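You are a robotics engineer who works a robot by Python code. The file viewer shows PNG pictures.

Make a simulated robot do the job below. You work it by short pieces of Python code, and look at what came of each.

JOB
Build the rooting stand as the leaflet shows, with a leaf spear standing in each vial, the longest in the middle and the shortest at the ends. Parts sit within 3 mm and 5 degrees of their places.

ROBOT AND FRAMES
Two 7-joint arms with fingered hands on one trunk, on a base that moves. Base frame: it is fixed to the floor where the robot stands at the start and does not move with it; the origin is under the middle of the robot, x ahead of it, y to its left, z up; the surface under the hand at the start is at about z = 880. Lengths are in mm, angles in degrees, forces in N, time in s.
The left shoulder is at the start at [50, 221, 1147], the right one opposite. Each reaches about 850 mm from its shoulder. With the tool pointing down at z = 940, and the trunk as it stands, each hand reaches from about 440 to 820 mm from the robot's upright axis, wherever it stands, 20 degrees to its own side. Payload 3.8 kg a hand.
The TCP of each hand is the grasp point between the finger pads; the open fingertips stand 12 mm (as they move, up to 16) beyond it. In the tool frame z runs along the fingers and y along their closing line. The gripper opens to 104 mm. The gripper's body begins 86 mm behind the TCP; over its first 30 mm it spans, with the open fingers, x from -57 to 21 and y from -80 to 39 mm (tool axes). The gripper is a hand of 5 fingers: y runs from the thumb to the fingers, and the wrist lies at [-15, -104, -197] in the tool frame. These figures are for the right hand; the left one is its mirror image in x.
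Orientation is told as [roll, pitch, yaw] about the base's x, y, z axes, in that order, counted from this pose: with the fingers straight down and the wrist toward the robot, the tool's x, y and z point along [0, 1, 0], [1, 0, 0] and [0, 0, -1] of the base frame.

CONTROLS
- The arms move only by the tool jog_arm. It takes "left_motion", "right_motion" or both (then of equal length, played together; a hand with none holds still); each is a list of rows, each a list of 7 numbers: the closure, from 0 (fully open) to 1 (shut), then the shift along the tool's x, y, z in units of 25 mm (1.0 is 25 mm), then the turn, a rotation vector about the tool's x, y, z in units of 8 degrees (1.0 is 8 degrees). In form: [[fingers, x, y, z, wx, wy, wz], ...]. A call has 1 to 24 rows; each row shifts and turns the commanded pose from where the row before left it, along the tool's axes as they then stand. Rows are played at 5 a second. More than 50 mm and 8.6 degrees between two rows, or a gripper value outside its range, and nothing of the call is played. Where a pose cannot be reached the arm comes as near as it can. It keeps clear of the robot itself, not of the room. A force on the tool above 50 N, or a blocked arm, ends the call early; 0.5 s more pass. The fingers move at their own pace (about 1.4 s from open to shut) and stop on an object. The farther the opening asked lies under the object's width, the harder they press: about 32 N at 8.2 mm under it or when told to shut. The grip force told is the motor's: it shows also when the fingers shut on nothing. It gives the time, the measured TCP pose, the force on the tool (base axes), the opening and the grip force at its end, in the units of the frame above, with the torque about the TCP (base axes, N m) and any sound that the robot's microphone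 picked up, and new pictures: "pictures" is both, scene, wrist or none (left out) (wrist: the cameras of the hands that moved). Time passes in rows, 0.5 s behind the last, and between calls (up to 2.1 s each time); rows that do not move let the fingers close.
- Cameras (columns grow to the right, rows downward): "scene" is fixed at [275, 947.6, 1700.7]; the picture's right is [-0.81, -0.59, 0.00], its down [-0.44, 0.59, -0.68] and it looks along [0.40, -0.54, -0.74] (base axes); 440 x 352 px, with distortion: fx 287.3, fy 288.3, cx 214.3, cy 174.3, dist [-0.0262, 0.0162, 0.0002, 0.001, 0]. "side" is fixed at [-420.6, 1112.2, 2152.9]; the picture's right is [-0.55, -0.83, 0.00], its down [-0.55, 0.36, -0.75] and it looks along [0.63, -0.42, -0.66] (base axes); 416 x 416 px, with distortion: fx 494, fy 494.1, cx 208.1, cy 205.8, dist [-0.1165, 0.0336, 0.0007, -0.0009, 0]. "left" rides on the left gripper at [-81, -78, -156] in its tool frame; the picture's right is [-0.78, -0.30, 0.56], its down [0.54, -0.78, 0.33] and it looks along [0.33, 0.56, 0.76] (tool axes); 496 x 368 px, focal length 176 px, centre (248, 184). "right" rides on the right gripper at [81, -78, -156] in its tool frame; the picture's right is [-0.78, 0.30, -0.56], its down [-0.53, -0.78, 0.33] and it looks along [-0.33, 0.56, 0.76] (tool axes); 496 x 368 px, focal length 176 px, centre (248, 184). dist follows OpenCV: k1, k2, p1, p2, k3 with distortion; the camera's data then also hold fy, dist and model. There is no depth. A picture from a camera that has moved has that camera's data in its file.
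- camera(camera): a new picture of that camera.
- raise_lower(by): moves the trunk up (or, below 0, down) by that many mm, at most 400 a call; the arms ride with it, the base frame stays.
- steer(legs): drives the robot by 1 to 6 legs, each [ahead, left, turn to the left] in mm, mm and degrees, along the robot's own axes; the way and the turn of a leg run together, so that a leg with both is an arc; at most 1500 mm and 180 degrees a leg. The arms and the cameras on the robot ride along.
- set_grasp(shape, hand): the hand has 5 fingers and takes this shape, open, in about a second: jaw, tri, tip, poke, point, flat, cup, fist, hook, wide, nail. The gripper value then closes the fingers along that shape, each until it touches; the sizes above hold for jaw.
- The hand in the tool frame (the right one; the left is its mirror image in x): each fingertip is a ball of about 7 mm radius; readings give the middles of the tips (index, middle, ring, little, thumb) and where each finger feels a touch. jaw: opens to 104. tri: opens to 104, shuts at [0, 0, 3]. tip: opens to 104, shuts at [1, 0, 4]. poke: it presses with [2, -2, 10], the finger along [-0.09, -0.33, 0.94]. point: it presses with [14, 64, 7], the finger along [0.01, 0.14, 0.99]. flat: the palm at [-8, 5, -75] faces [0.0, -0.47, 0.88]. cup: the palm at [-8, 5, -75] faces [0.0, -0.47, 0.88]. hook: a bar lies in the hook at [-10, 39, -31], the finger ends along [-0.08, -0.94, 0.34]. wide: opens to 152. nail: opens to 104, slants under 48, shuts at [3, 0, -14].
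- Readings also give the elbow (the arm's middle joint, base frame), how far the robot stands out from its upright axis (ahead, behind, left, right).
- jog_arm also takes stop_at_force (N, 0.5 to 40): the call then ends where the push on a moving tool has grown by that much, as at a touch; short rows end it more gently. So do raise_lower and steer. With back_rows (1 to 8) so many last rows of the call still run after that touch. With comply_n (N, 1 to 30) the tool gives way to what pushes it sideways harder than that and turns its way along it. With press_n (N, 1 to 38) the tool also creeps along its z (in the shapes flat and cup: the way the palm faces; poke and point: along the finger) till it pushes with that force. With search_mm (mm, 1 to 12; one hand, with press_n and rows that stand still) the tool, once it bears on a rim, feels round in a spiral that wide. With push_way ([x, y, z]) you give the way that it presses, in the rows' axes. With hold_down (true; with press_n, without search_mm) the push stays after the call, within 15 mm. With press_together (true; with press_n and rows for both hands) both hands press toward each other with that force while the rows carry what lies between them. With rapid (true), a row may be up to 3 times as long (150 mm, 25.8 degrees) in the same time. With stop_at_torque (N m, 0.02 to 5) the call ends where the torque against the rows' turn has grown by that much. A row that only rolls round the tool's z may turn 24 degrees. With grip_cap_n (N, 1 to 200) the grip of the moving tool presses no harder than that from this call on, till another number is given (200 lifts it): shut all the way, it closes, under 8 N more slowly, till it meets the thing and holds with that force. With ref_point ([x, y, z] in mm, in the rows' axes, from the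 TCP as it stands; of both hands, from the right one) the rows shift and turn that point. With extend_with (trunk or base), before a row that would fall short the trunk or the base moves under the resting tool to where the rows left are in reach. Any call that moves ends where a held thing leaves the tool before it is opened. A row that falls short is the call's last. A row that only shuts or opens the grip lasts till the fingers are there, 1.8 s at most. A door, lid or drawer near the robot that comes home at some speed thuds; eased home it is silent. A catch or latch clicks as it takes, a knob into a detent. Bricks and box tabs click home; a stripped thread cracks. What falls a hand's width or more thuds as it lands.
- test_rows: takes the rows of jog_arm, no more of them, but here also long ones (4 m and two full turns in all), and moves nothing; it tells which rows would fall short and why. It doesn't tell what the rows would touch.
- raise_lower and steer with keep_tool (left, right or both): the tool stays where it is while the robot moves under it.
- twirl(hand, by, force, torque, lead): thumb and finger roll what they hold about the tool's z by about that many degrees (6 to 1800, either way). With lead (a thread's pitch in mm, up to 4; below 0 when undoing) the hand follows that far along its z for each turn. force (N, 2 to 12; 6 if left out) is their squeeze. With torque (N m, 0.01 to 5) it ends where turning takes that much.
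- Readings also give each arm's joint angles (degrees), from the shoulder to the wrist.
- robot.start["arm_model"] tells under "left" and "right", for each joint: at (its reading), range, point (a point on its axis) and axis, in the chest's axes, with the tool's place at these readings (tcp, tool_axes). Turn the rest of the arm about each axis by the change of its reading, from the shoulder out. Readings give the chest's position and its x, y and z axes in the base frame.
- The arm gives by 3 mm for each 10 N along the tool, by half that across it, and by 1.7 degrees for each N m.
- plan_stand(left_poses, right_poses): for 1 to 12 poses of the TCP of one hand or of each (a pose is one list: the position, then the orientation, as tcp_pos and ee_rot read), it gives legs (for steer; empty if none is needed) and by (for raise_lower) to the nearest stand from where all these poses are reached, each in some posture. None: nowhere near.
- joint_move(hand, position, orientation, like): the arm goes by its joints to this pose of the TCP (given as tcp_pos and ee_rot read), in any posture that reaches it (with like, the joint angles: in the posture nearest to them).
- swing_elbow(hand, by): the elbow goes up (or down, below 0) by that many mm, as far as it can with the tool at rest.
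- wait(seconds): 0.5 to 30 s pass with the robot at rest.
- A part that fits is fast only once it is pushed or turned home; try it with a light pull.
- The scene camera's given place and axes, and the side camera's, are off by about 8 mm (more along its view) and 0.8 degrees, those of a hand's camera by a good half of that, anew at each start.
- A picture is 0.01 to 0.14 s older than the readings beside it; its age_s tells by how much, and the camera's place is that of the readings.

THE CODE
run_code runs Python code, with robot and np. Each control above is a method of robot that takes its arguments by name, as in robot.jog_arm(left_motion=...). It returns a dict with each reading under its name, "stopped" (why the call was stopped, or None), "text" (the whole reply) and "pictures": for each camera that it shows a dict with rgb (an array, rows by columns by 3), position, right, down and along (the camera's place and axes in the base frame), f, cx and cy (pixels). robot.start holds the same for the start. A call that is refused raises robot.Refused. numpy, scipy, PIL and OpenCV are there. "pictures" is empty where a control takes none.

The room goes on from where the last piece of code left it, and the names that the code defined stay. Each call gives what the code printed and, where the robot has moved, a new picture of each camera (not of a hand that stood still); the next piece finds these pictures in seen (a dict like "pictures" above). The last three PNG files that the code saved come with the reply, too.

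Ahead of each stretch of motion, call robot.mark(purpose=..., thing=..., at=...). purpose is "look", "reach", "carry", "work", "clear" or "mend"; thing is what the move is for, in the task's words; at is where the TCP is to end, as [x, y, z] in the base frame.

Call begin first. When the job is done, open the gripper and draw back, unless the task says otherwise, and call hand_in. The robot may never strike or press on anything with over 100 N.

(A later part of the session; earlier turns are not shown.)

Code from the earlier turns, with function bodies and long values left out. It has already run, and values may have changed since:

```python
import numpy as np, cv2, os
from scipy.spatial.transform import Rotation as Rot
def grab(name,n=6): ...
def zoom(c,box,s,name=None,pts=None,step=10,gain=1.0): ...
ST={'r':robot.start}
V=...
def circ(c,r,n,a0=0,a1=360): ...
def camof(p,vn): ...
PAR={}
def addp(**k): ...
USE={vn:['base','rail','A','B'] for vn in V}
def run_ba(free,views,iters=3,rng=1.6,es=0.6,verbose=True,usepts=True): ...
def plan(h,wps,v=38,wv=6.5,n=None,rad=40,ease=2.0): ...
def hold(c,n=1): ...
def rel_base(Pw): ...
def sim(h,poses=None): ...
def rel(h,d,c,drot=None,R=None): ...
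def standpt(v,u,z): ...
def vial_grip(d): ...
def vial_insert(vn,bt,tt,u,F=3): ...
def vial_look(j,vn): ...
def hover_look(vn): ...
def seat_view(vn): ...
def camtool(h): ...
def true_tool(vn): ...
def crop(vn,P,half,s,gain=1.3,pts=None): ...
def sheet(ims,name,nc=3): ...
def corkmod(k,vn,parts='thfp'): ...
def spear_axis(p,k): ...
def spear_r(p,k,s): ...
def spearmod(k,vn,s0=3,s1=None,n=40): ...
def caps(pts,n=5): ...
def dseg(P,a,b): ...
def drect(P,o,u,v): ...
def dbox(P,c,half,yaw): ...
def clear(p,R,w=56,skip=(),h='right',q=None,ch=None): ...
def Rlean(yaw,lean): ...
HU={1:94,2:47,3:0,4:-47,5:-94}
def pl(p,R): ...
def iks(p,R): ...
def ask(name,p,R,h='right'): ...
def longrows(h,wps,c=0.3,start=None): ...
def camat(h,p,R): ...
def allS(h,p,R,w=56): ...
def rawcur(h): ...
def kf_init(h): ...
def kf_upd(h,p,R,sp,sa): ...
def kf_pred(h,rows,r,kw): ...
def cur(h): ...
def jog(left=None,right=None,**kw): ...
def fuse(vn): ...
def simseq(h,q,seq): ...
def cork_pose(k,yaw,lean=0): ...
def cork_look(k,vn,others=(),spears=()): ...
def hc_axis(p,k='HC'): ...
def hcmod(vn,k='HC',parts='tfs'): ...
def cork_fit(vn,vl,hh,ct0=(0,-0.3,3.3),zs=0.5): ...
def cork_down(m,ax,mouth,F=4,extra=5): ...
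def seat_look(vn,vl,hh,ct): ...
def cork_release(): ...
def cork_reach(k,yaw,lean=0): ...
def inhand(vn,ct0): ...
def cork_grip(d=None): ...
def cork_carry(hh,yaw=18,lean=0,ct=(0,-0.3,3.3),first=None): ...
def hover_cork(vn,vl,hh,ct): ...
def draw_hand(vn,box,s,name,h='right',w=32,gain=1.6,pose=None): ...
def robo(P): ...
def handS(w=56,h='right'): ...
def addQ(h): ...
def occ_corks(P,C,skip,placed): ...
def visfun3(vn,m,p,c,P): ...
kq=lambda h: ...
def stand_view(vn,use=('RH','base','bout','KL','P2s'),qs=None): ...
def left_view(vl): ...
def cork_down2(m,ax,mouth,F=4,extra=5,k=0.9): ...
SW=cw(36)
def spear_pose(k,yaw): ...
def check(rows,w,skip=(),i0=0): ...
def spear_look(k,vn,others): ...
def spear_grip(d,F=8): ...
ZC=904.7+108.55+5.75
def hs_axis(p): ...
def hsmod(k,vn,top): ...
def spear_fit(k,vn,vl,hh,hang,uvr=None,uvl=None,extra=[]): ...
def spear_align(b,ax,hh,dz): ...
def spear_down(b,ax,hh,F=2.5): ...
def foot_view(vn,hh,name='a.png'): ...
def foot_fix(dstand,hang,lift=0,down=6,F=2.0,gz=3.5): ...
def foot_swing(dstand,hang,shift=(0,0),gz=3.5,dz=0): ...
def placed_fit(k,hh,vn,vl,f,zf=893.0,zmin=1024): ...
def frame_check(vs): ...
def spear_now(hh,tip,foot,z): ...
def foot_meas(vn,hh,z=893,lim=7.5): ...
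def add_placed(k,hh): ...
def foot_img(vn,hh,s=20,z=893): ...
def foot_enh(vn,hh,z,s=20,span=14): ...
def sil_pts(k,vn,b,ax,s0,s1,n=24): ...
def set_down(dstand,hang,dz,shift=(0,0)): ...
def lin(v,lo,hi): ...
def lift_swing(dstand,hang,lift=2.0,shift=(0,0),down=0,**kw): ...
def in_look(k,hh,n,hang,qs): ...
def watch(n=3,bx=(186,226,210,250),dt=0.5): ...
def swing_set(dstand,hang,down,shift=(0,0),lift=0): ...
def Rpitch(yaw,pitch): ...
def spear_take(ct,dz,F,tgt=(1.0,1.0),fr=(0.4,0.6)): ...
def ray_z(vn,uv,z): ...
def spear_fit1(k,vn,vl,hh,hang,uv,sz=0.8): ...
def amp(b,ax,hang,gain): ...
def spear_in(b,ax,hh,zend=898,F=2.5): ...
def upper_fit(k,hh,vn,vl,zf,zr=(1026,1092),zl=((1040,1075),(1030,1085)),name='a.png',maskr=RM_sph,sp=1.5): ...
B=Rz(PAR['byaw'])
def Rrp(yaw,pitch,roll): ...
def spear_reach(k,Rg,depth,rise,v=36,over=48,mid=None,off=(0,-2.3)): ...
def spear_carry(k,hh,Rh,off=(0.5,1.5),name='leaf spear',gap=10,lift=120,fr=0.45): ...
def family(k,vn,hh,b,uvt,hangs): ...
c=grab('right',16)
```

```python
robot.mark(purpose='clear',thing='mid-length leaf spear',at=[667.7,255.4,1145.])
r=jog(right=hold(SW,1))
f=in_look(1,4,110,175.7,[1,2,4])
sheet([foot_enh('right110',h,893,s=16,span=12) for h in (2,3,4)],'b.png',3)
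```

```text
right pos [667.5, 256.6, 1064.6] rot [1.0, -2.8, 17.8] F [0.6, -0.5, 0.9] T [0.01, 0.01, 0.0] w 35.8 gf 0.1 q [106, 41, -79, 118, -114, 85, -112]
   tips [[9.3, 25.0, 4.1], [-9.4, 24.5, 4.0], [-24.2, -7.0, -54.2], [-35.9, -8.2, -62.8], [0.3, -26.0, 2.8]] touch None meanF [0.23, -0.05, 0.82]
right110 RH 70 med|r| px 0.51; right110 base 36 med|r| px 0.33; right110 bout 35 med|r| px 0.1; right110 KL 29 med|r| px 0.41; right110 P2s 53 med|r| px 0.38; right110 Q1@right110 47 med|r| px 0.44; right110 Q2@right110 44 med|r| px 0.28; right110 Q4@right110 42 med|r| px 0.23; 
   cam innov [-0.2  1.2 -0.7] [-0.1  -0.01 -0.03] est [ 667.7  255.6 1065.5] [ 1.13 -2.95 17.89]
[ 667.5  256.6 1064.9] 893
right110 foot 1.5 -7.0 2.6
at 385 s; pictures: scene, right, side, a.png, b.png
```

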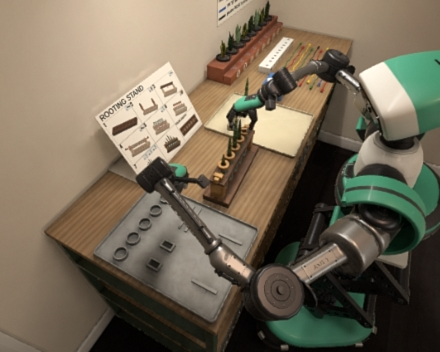

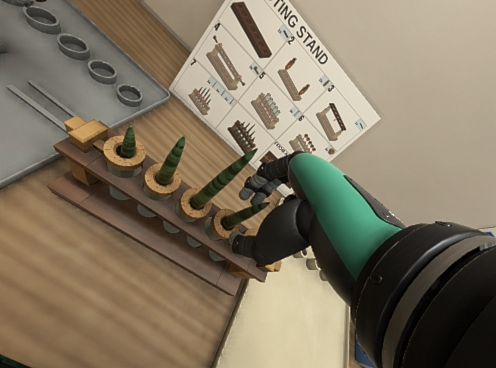

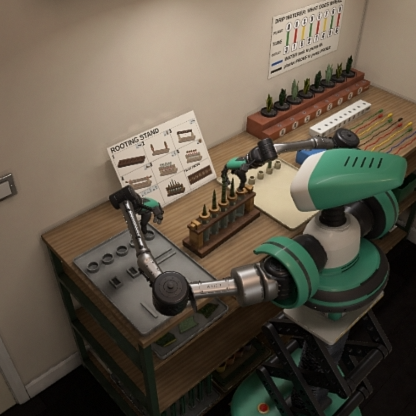

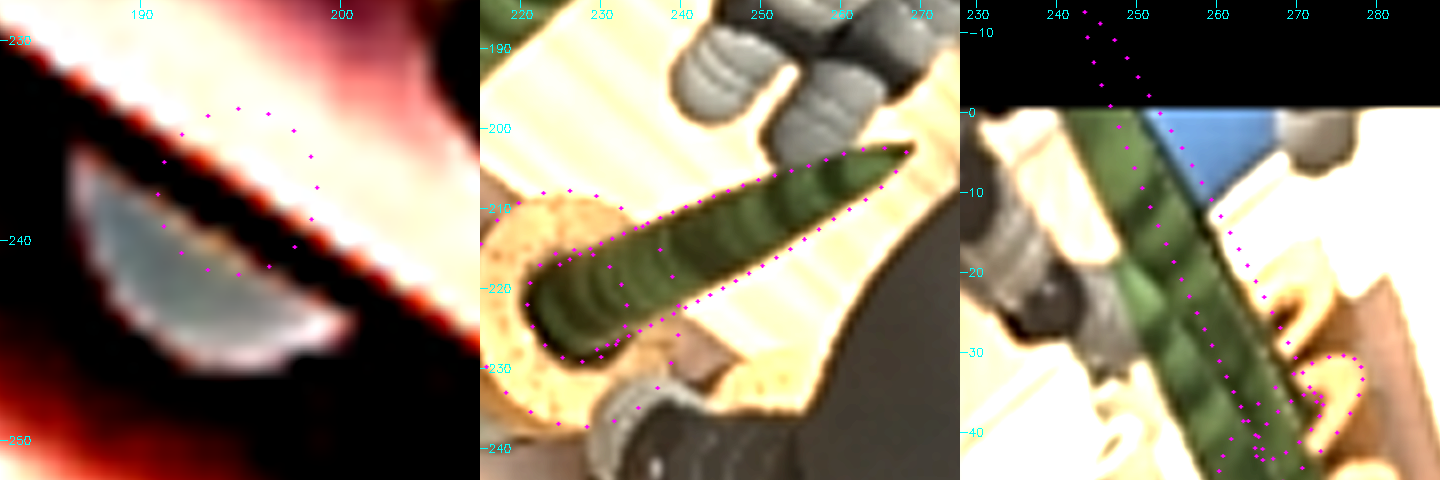

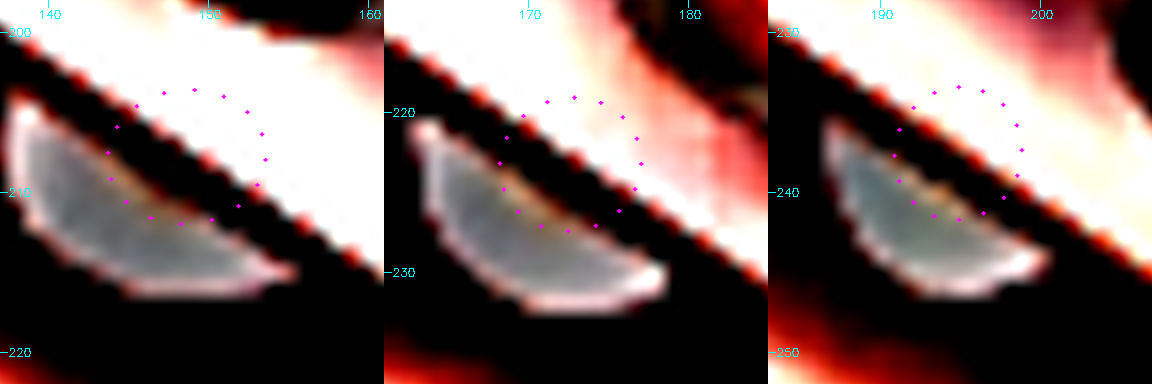

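```python
add_placed(1,4)
rows,g=spear_reach(4,Rrp(-15,-3,0.7),12,80,off=(0,-1.5))
```

```text
[[668, 256, 1069], [668, 256, 1087], [668, 256, 1120], [676, 239, 1143], [693, 208, 1139], [710, 177, 1135], [726, 146, 1131], [743, 114, 1127], [759, 83, 1123], [776, 52, 1118], [792, 21, 1114], [809, -10, 1110], [826, -41, 1106], [840, -68, 1094], [841, -71, 1062], [841, -71, 1045], [841, -71, 1042]]
[(8.4, 'V4'), (8.4, 'V4'), (16.1, 'V4'), (37.1, 'V4'), (53.0, 'V4'), (78.3, 'V4'), (108.1, 'V4'), (113.1, 'tenons'), (124.1, 'tenons'), (121.5, 'S4'), (89.1, 'S4'), (60.5, 'S4'), (41.7, 'S4'), (34.3, 'S4'), (13.1, 'S4'), (11.3, 'S4'), (11.3, 'S4')]
17 rows (16.1, 'index', 'V4')
q end [ 101.   65.  -81.   90. -118.   75. -130.] min [ 101.   39.  -81.   87. -118.   75. -134.] max [ 112.   65.  -74.  118. -106.   90. -113.]
every row is in reach
at 385 s; pictures: scene, side
```

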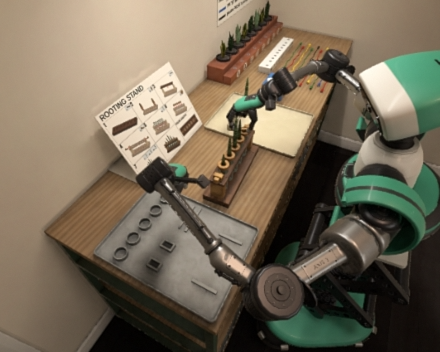

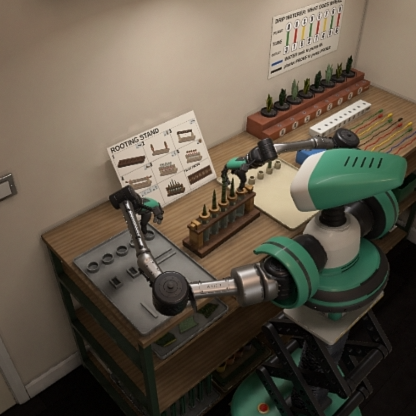

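```python
robot.mark(purpose='reach',thing='short leaf spear',at=[float(g[0]),float(g[1]),1029.])
r=jog(right=rows)
```

```text
right pos [841.0, -71.5, 1039.7] rot [0.6, -2.9, -14.8] F [0.2, 0.6, -0.1] T [0.04, -0.03, -0.01] w 35.6 gf 0.0 q [101, 66, -81, 91, -118, 75, -130]
   tips [[9.3, 25.0, 4.1], [-9.4, 24.5, 4.0], [-24.2, -7.0, -54.2], [-35.9, -8.2, -62.8], [0.3, -26.0, 2.8]] touch None meanF None
   kf innov [-0.4 -0.3 -2.3] [-0.07  0.12  0.19] est [ 841.4  -71.3 1041.4] [  0.7   -2.97 -14.98]
at 389 s; pictures: scene, right, side
```

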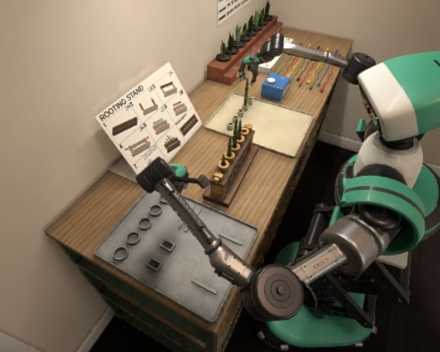

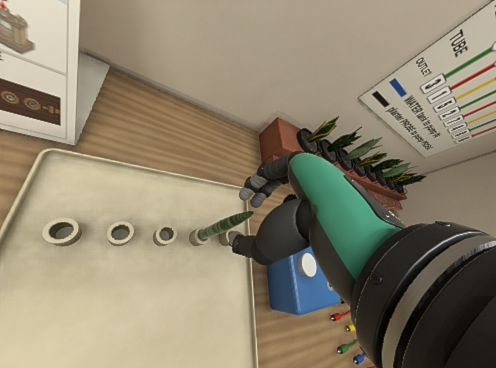

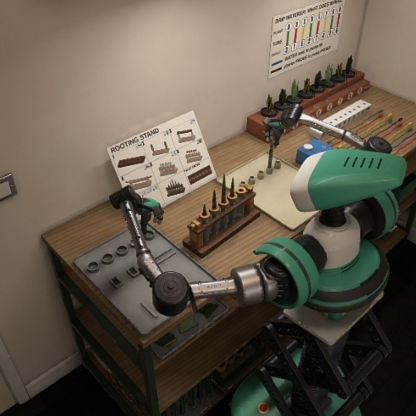

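```python
ct=spear_look(4,'right111',())
```

```text
right111 S4@right111 100 med|r| px 0.15; 
   cam innov [-0.7  2.6 -1.6] [0.03 0.19 0.31] est [ 841.2  -70.3 1040.7] [  0.71  -2.9  -14.88]
tool [ 840.7  -68.7 1039.7] [  0.69  -2.78 -14.66] spear at fingertip level in tool [-0.01  1.54  3.58] tip [  0.2   2.4 -14.1]
at 389 s; pictures: a.png
```

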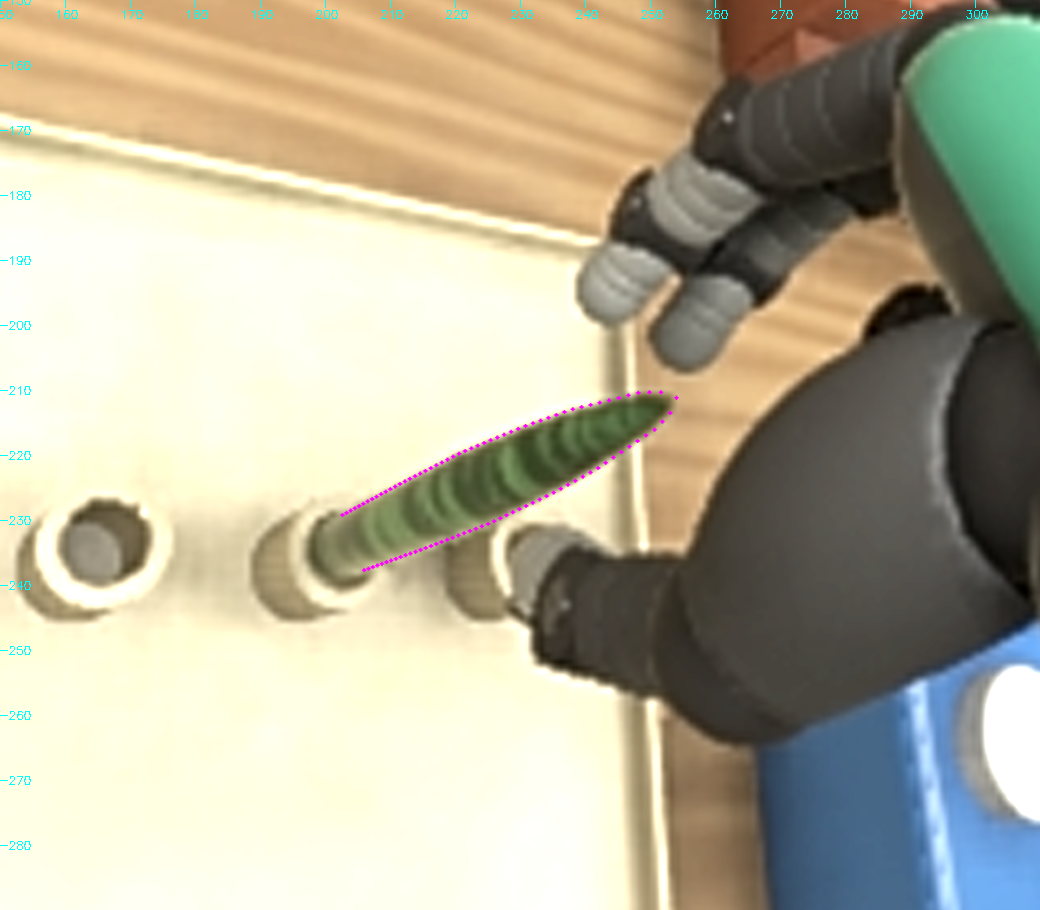

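```python
r=spear_take(ct,9,3.3,tgt=(1.8,1.0))
```

```text
right pos [841.5, -72.3, 1031.0] rot [0.6, -2.9, -14.8] F [0.0, 0.6, 0.0] T [0.04, -0.05, 0.01] w 0.0 gf 2.8 q [100, 66, -81, 91, -118, 74, -130]
   tips [[8.6, 2.2, 3.0], [-8.2, 6.4, 4.1], [-24.8, -7.4, -57.2], [-35.6, -8.8, -62.8], [-1.2, -9.9, 3.4]] touch [[5.0, 0.0, 3.2], [-2.9, 3.1, 4.3], None, None, [0.0, -4.0, 3.9]] meanF None
   kf innov [ 0.2 -0.1 -0.7] [-0.11  0.03  0.08] est [ 841.3  -72.2 1031.6] [  0.7   -2.9  -14.88]
at 391 s; pictures: scene, right, side
```

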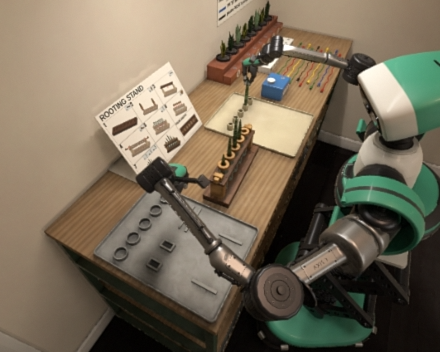

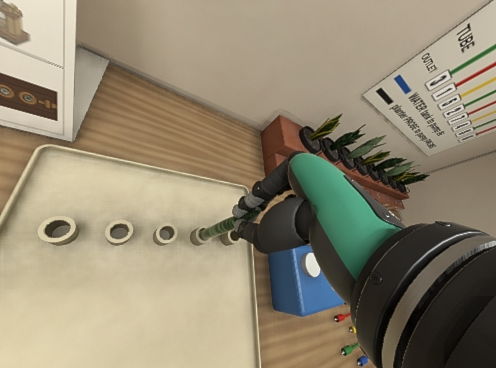

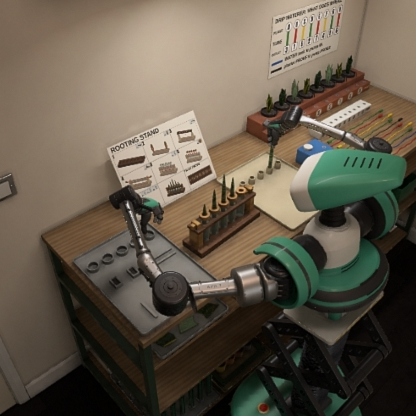

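```python
Rh=Rrp(24,-3.5,-0.5)
rows,hang=spear_carry(4,5,Rh,off=(0.5,0.5),name='short leaf spear',lift=110,fr=0.5); print(hang)
pe=plan.poses[-1][0]; P2=plan.poses+[(pe-[0,0,s],Rh) for s in np.linspace(10,138,8)]
sim('right',P2); print([clear(q,Rq,w) for q,Rq in P2[-4:] for w in (6,36)])
print([clear(P2[-1][0],Rrp(24,pp,rr),36) for pp,rr in ((-7,0),(-3,-5))])
```

```text
spear clearance [(147.7, 'box'), (147.7, 'box'), (147.7, 'box'), (148.7, 'box'), (157.4, 'box'), (175.8, 'box'), (199.5, 'box'), (179.7, 'rail'), (156.6, 'rail'), (133.4, 'tenons'), (109.9, 'tenons'), (86.8, 'tenons'), (64.6, 'tenons'), (45.2, 'tenons'), (34.5, 'tenons'), (33.5, 'tenons'), (26.0, 'corks'), (14.1, 'corks'), (4.1, 'corks'), (2.5, 'corks')]
[[841, -72, 1033], [841, -72, 1044], [841, -72, 1066], [841, -71, 1093], [837, -65, 1118], [830, -52, 1140], [819, -33, 1155], [806, -11, 1165], [794, 11, 1173], [781, 33, 1182], [768, 56, 1188], [755, 79, 1193], [742, 102, 1195], [729, 125, 1195], [716, 149, 1195], [702, 172, 1195], [689, 195, 1195], [681, 209, 1187], [680, 211, 1177], [680, 211, 1175]]
20 rows (69.4, 'index', 'V4')
q end [ 114.   45.  -71.  109. -100.   89. -131.] min [ 100.   44.  -81.   86. -118.   74. -137.] max [ 116.   66.  -70.  109.  -99.   92. -130.]
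every row is in reach
146.27967609123812
q end [ 101.   51.  -79.  122. -115.   77. -124.] min [ 100.   44.  -81.   86. -118.   74. -137.] max [ 116.   66.  -70.  122.  -99.   92. -124.]
[(21.4, 'index', 'V4'), (25.7, 'index', 'V4'), (20.2, 'index', 'V4'), (25.7, 'index', 'V4'), (20.2, 'index', 'V4'), (25.7, 'index', 'V4'), (8.9, 'thumb', 'corks'), (15.4, 'thumb', 'corks')]
[(14.0, 'thumb', 'corks'), (15.6, 'thumb', 'corks')]
at 391 s; pictures: scene, side
```

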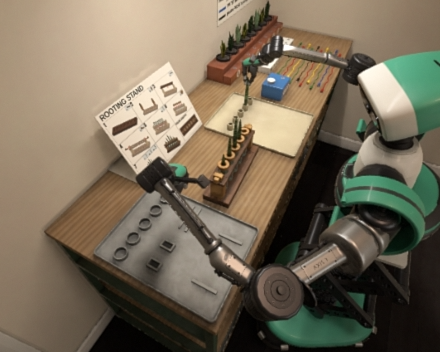

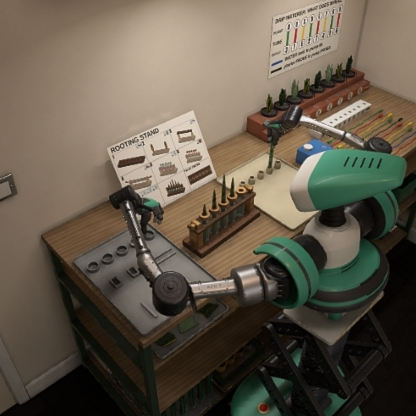

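```python
r=jog(right=rows+hold(1,2))
```

```text
right pos [680.8, 210.6, 1176.6] rot [-0.3, -3.5, 23.7] F [-0.7, -0.4, -0.2] T [0.02, 0.0, -0.02] w 0.3 gf 3.5 q [116, 45, -72, 109, -99, 89, -131]
   tips [[8.6, 2.2, 3.0], [-7.5, 6.0, 2.9], [-24.8, -5.3, -61.3], [-35.9, -6.3, -66.0], [-1.0, -9.3, 3.0]] touch [[3.6, 0.2, 4.3], [-2.7, 2.6, 3.5], None, None, [-1.0, -2.8, 3.6]] meanF [-0.49, -0.04, -0.3]
   kf innov [ 0.7 -0.4  1.3] [ 0.18  0.08 -0.29] est [ 680.3  210.9 1175.7] [-0.45 -3.5  23.95]
at 396 s; pictures: scene, right, side
```

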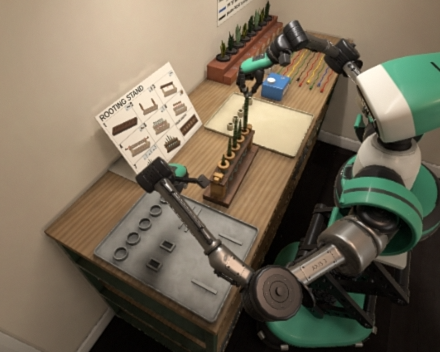

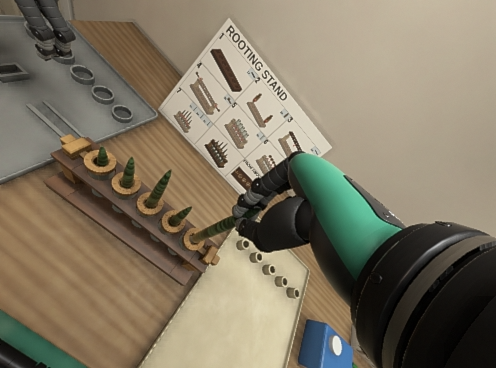

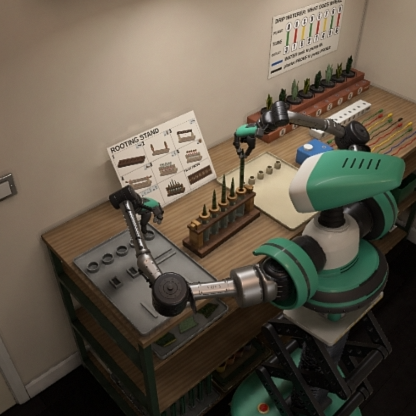

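```python
stand_view('right112',qs=[1,2,3,4]); left_view('left112')
Q=np.array([PAR['Q5x'],PAR['Q5y'],ZC])
sheet([crop(v,Q+[0,0,25],30,8,gain=1.7,pts=np.vstack([circ(Q,9,16)[0],circ(Q,19,24)[0]])) for v in ('right112','left112')],'b.png',2)
```

```text
right112 RH 94 med|r| px 0.34; right112 base 27 med|r| px 0.22; right112 bout 39 med|r| px 0.17; right112 KL 28 med|r| px 0.4; right112 P2s 51 med|r| px 0.3; right112 Q1@right112 48 med|r| px 0.34; right112 Q2@right112 46 med|r| px 0.21; right112 Q3@right112 46 med|r| px 0.21; right112 Q4@right112 45 med|r| px 0.22; 
   cam innov [-0.9  0.7  0.3] [ 0.22 -0.06 -0.14] est [ 680.   211.2 1175.9] [-0.4  -3.54 23.9 ]
at 396 s; pictures: b.png
```

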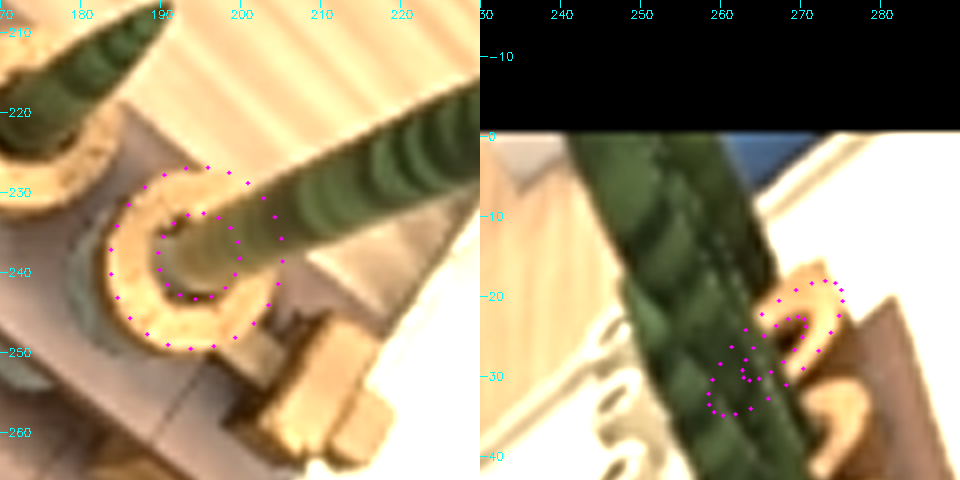

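```python
sv=list(USE['right112']); USE['right112']=[hcmod('right112','Q5','tf')]; q0=Q.copy()
addp(Q5x=(PAR['Q5x'],1.0),Q5y=(PAR['Q5y'],1.0))
run_ba(['Q5x','Q5y'],['right112'],iters=4,rng=1.8,usepts=False); USE['right112']=sv
Q=np.array([PAR['Q5x'],PAR['Q5y'],ZC]); print(np.round(Q-q0,2),np.round(rel_base(Q)-[0,HU[5],0],2))
b,ax=spear_fit1(4,'right112','left112',5,145.0,(196.7,237.3))
```

```text
right112 Q5@right112 44 med|r| px 0.16; 
[-0.64 -0.16  0.  ] [ -0.66  -0.03 114.31]
right112 HS@right112 74 med|r| px 0.16; 
foot-hole [-1.75  0.93 11.95] grip-hole [ -0.1    1.06 153.56] grip in tool [0.83 0.28 3.49] hang 145.1 tilt 0.66 0.05 {'HSbx': 0.6, 'HSby': 0.28, 'HSbz': 0.79, 'HSa': 0.55, 'HSb': 0.24}
at 396 s; pictures: a.png
```

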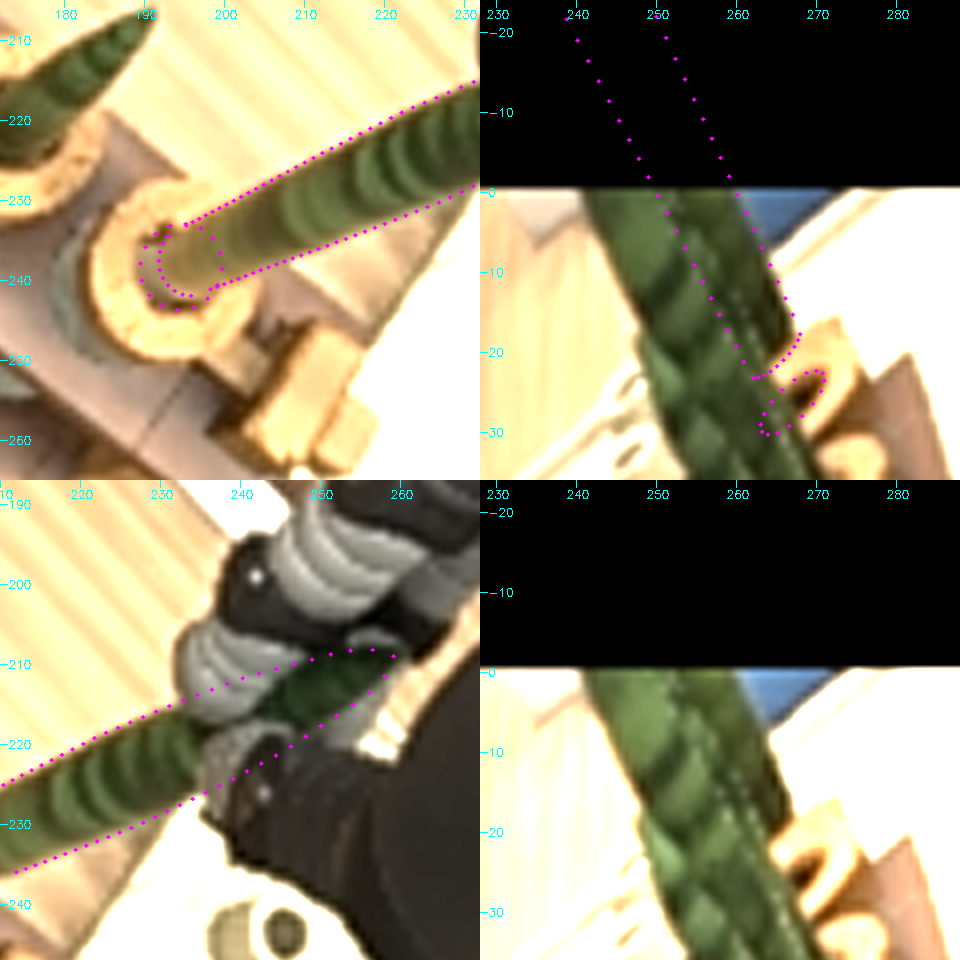

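```python
b2,a2=amp(b,ax,145.1,1.3)
r=spear_in(b2,a2,5,zend=897)
```

```text
shift [ 0.05 -1.07  0.02] turn [ 0.07 -0.86  0.  ]
right pos [681.5, 208.3, 1042.5] rot [-0.5, -4.4, 23.8] F [0.7, 0.4, -0.5] T [0.0, 0.0, -0.03] w 0.3 gf 3.4 q [102, 52, -79, 123, -114, 78, -123]
   tips [[8.6, 2.2, 3.0], [-7.5, 6.0, 2.9], [-24.8, -5.3, -61.3], [-35.9, -6.3, -66.0], [-1.0, -9.3, 3.0]] touch [[4.2, 0.6, 4.0], [-2.1, 3.3, 3.3], None, None, [0.0, -3.0, 2.4]] meanF None
   kf innov [ 1.4 -1.8  0.6] [ 0.19  0.04 -0.11] est [ 680.3  209.8 1042. ] [-0.68 -4.37 23.91]
foot z 897.1
at 402 s; pictures: scene, right, side
```

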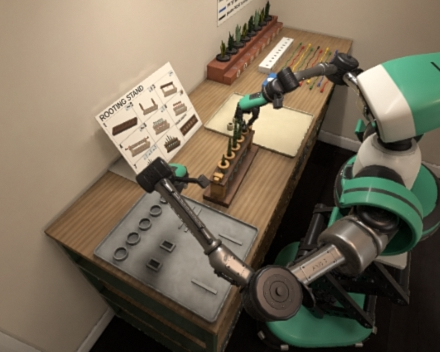

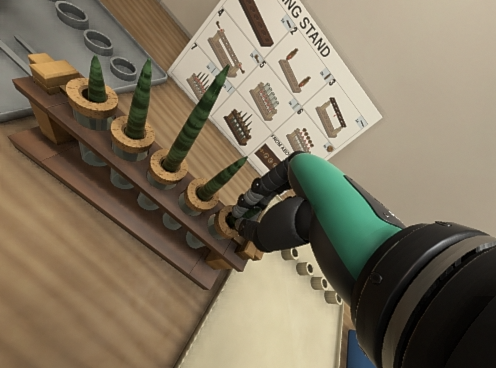

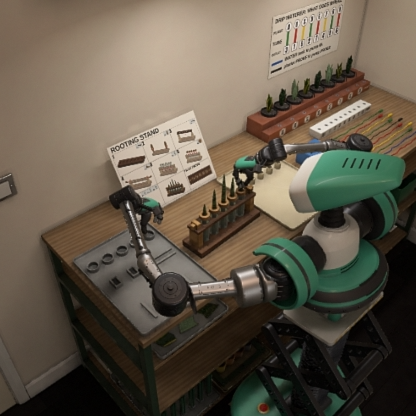

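```python
f=in_look(4,5,113,145.1,[1,2,3,4])
c=grab('right',16); c['r']={k:v for k,v in ST['r'].items() if k!='pictures'}; V['right113']=('right',c,1)
sheet([foot_enh('right113',h,893 if h<5 else 897,s=16,span=12) for h in (1,2,3,4,5)]+[zoom(camof(PAR,'right113'),(226,184,274,232),8,None,gain=2.6)],'b.png',3)
```

```text
right113 RH 75 med|r| px 0.62; right113 base 44 med|r| px 0.33; right113 bout 36 med|r| px 0.08; right113 KL 21 med|r| px 0.52; right113 P2s 46 med|r| px 0.36; right113 Q1@right113 49 med|r| px 0.42; right113 Q2@right113 48 med|r| px 0.35; right113 Q3@right113 48 med|r| px 0.23; right113 Q4@right113 46 med|r| px 0.19; 
   cam innov [ 0.  -0.   0.4] [ 0.18 -0.09 -0.03] est [ 680.3  209.9 1042.2] [-0.64 -4.41 23.9 ]
[ 680.4  209.8 1042.4] 897.3
right113 foot -0.5 -0.5 3.2
at 402 s; pictures: a.png, b.png
```

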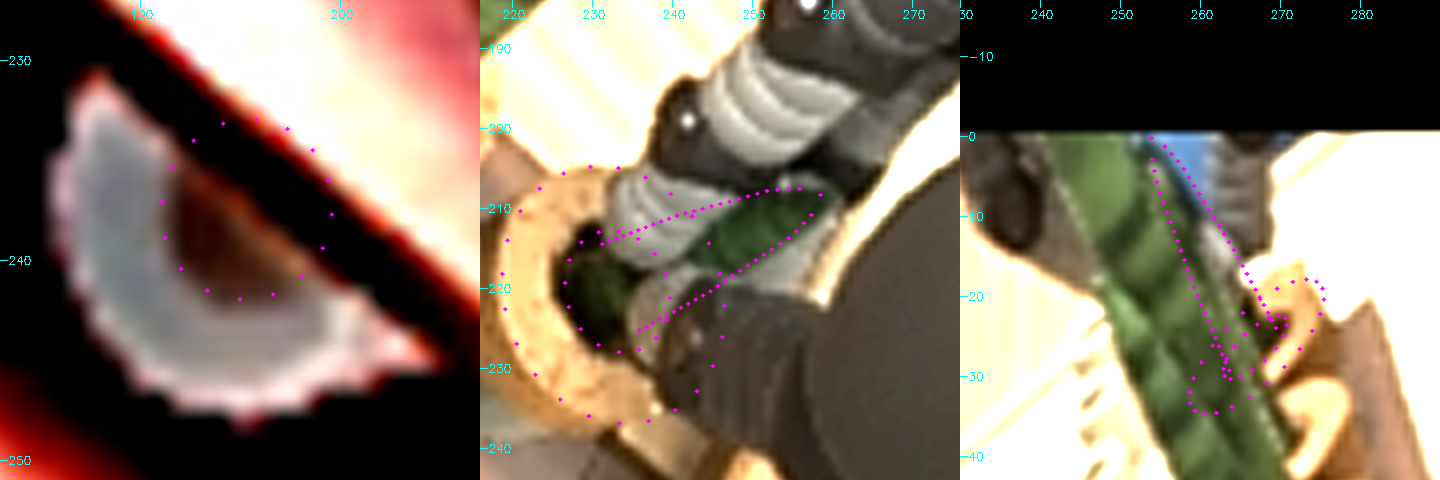

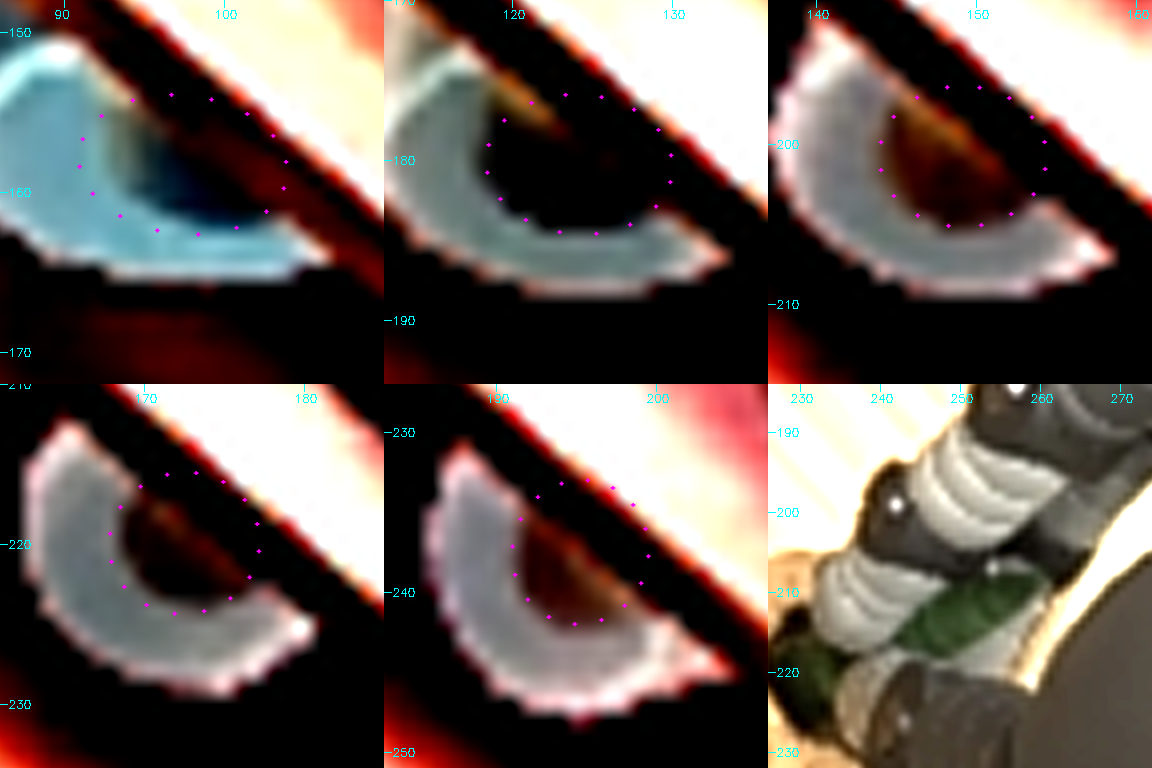

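```python
sh=B@np.array([-0.1,0.7,0])
rows=[rel('right',sh-[0,0,1.4],1),rel('right',[0,0,-2.2],1),rel('right',[0,0,-1.6],1),rel('right',[0,0,-1.1],1)]
r=jog(right=rows)
```

```text
right pos [679.5, 210.0, 1038.2] rot [-0.5, -4.5, 23.8] F [0.4, 0.0, 1.6] T [0.06, 0.01, 0.03] w 0.3 gf 3.0 q [102, 52, -79, 123, -115, 77, -123]
   tips [[8.6, 2.2, 3.0], [-7.5, 6.0, 2.9], [-24.8, -5.3, -61.3], [-35.9, -6.3, -66.0], [-1.0, -9.3, 3.0]] touch [[4.4, 0.2, 4.1], [-3.7, 2.5, 3.9], None, None, [-0.8, -3.2, 2.4]] meanF None
   kf innov [-0.6 -0.5  2.3] [ 0.17 -0.02 -0.09] est [ 680.   210.5 1036.1] [-0.63 -4.42 23.89]
at 403 s; pictures: scene, right, side
```

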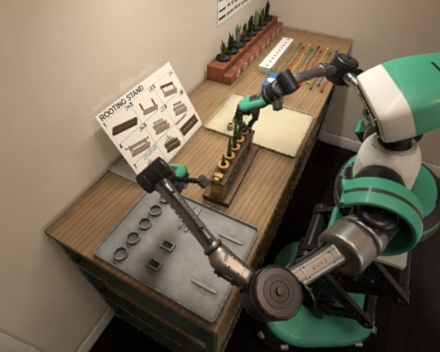

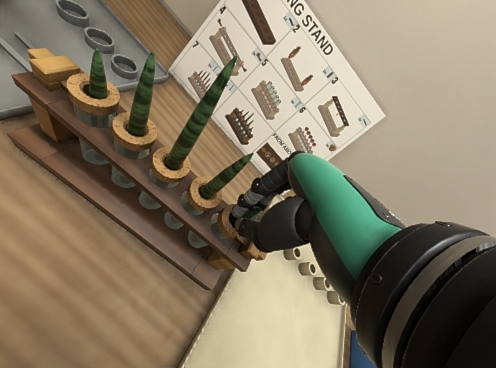

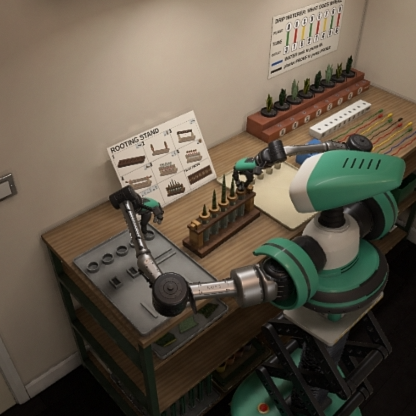

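```python
f=in_look(4,5,114,145.1,[1,2,3,4])
```

```text
right114 RH 73 med|r| px 0.58; right114 base 44 med|r| px 0.36; right114 bout 35 med|r| px 0.1; right114 KL 21 med|r| px 0.42; right114 P2s 42 med|r| px 0.4; right114 Q1@right114 49 med|r| px 0.38; right114 Q2@right114 46 med|r| px 0.36; right114 Q3@right114 48 med|r| px 0.26; right114 Q4@right114 45 med|r| px 0.18; 
   cam innov [-0.3  0.2  0.4] [ 0.07 -0.13  0.03] est [ 680.   210.5 1036.2] [-0.62 -4.44 23.9 ]
[ 679.7  210.7 1036.5] 893
right114 foot -1.25 2.0 3.2
at 403 s; pictures: a.png
```

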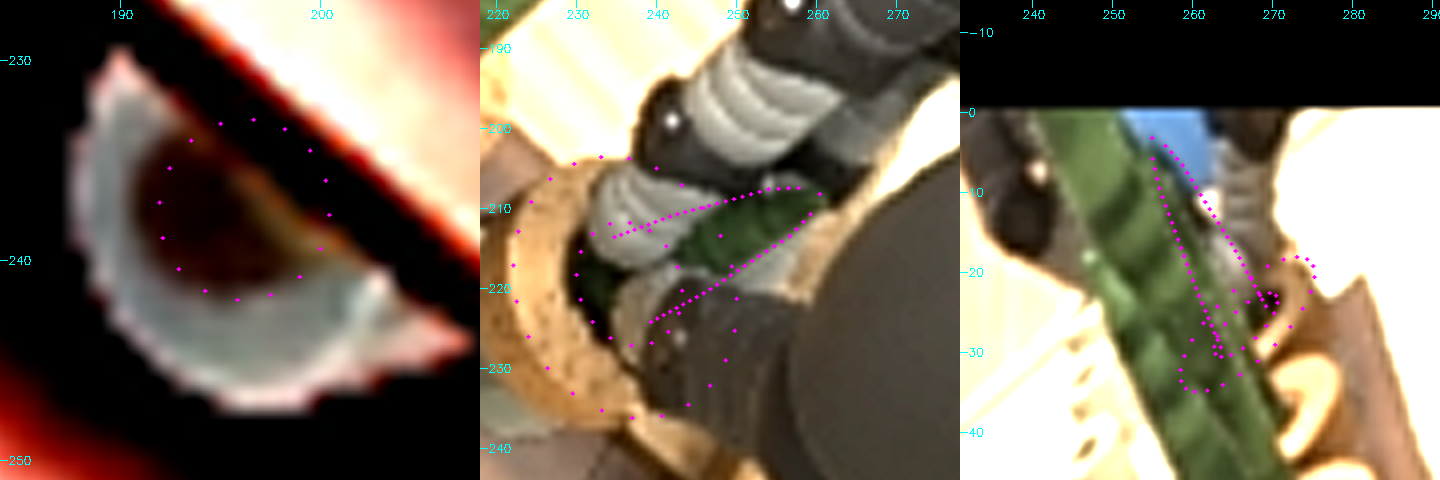

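```python
robot.mark(purpose='mend',thing='short leaf spear',at=[680.,210.5,1036.])
r=swing_set([1.0,-2.7],145,0.3,lift=2.4)
```

```text
right pos [679.2, 209.8, 1037.3] rot [-1.8, -4.9, 23.9] F [0.4, 0.4, 1.8] T [0.0, 0.01, 0.01] w 0.3 gf 3.1 q [102, 52, -80, 123, -116, 78, -123]
   tips [[8.6, 2.2, 3.0], [-7.5, 6.0, 2.9], [-24.8, -5.3, -61.3], [-35.9, -6.3, -66.0], [-1.0, -9.3, 3.0]] touch [[4.3, 0.4, 4.0], [-3.1, 2.6, 3.6], None, None, [0.2, -3.1, 2.4]] meanF None
at 404 s; pictures: scene, side
```

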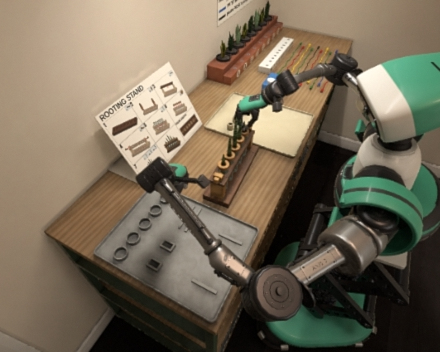

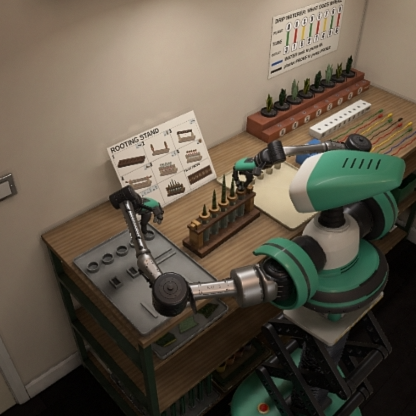

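```python
f=in_look(4,5,115,145.1,[1,2,3,4])
```

```text
right115 RH 74 med|r| px 0.59; right115 base 44 med|r| px 0.32; right115 bout 35 med|r| px 0.07; right115 KL 20 med|r| px 0.36; right115 P2s 36 med|r| px 0.5; right115 Q1@right115 49 med|r| px 0.37; right115 Q2@right115 43 med|r| px 0.39; right115 Q3@right115 49 med|r| px 0.29; right115 Q4@right115 44 med|r| px 0.18; 
   cam innov [0.6 0.1 0.7] [-0.09 -0.18 -0.02] est [ 680.1  210.6 1036. ] [-1.81 -4.63 23.98]
[ 680.6  210.7 1036.6] 893
right115 foot 1.5 -3.0 3.5
at 404 s; pictures: a.png
```

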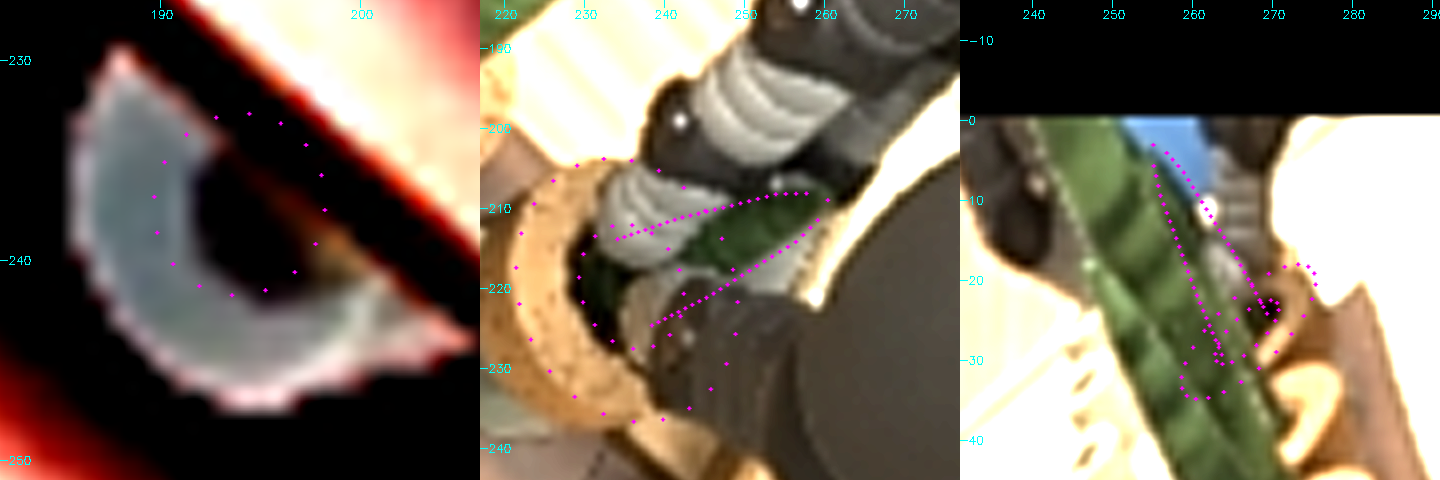

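```python
p,R=cur('right'); d=B@np.r_[-0.9,2.4,0]; g_=p+R@np.array([0,0,3.5]); w=np.cross([0,0,-1.],d)/141.5; D=Rot.from_rotvec(w).as_matrix(); dp=g_+D@(p-g_)-p
rows=[rel('right',[0,0,1.3],1,R=R),rel('right',[0,0,1.2],1,R=R)]+[rel('right',dp/3,1,np.degrees(w)/3,R=Rot.from_rotvec(w*i/3).as_matrix()@R) for i in range(3)]+hold(1,2)
r=jog(right=rows)
```

```text
right pos [680.4, 208.6, 1038.4] rot [-1.0, -4.5, 23.8] F [0.3, 0.6, -0.2] T [-0.01, 0.01, -0.02] w 0.3 gf 3.4 q [102, 52, -79, 123, -115, 78, -123]
   tips [[8.6, 2.2, 3.0], [-7.5, 6.0, 2.9], [-24.8, -5.3, -61.3], [-35.9, -6.3, -66.0], [-1.0, -9.3, 3.0]] touch [[4.1, -0.3, 3.6], [-2.3, 2.3, 3.1], None, None, [0.3, -3.6, 2.3]] meanF [-0.17, 0.35, -0.12]
at 406 s; pictures: scene, side
```

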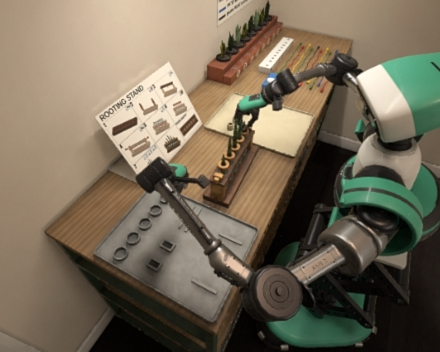

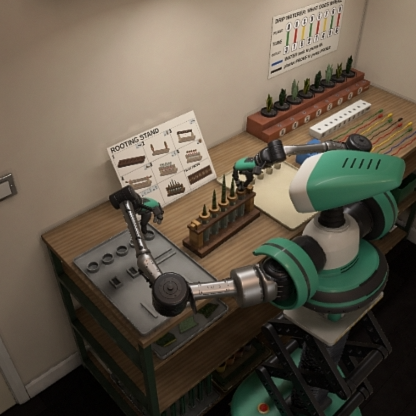

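```python
f=in_look(4,5,116,143.8,[1,2,3,4])
```

```text
right116 RH 75 med|r| px 0.56; right116 base 44 med|r| px 0.35; right116 bout 35 med|r| px 0.09; right116 KL 21 med|r| px 0.39; right116 P2s 38 med|r| px 0.46; right116 Q1@right116 48 med|r| px 0.37; right116 Q2@right116 46 med|r| px 0.38; right116 Q3@right116 45 med|r| px 0.22; right116 Q4@right116 46 med|r| px 0.18; 
   cam innov [ 0.3  0.1 -0.8] [-0.35 -0.14 -0.05] est [ 680.2  210.6 1038.4] [-0.84 -4.48 23.9 ]
[ 680.5  210.7 1037.8] 894.0
right116 foot 0.25 0.25 3.3
at 406 s; pictures: a.png
```

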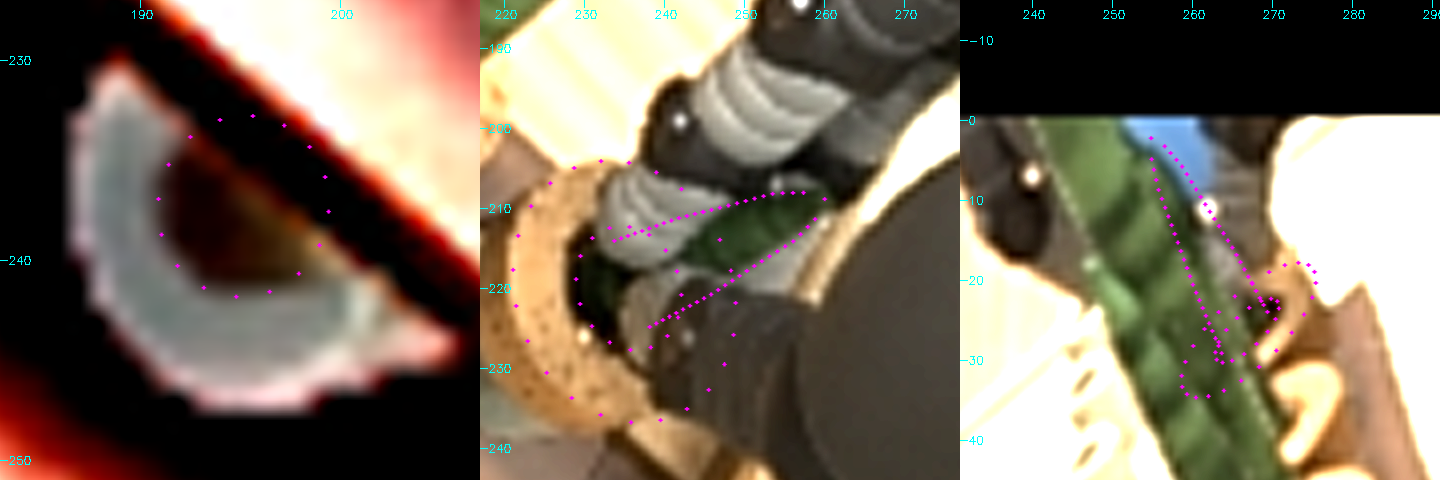

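```python
r=jog(right=[rel('right',[0,0,-s],1) for s in (0.4,0.55,0.55,0.55,0.55)])
f=in_look(4,5,117,143.8,[1,2,3,4])
```

```text
right pos [681.2, 210.0, 1037.2] rot [-1.0, -4.5, 23.8] F [-0.8, 0.2, 2.2] T [0.01, 0.0, -0.02] w 0.3 gf 2.9 q [102, 52, -79, 123, -116, 78, -123]
   tips [[8.6, 2.2, 3.0], [-7.5, 6.0, 2.9], [-24.8, -5.3, -61.3], [-35.9, -6.3, -66.0], [-1.0, -9.3, 3.0]] touch [[4.0, -0.1, 4.1], [-2.1, 3.6, 2.9], None, None, [-0.2, -2.9, 3.3]] meanF None
right117 RH 77 med|r| px 0.56; right117 base 42 med|r| px 0.38; right117 bout 35 med|r| px 0.09; right117 KL 21 med|r| px 0.5; right117 P2s 39 med|r| px 0.43; right117 Q1@right117 49 med|r| px 0.41; right117 Q2@right117 45 med|r| px 0.4; right117 Q3@right117 46 med|r| px 0.27; right117 Q4@right117 47 med|r| px 0.19; 
   cam innov [ 0.2 -0.2  0.7] [-0.19 -0.15  0.02] est [ 680.2  210.5 1035.9] [-0.88 -4.49 23.91]
[ 680.4  210.4 1036.5] 893
right117 foot -0.5 -1.0 3.3
at 407 s; pictures: scene, side, a.png
```

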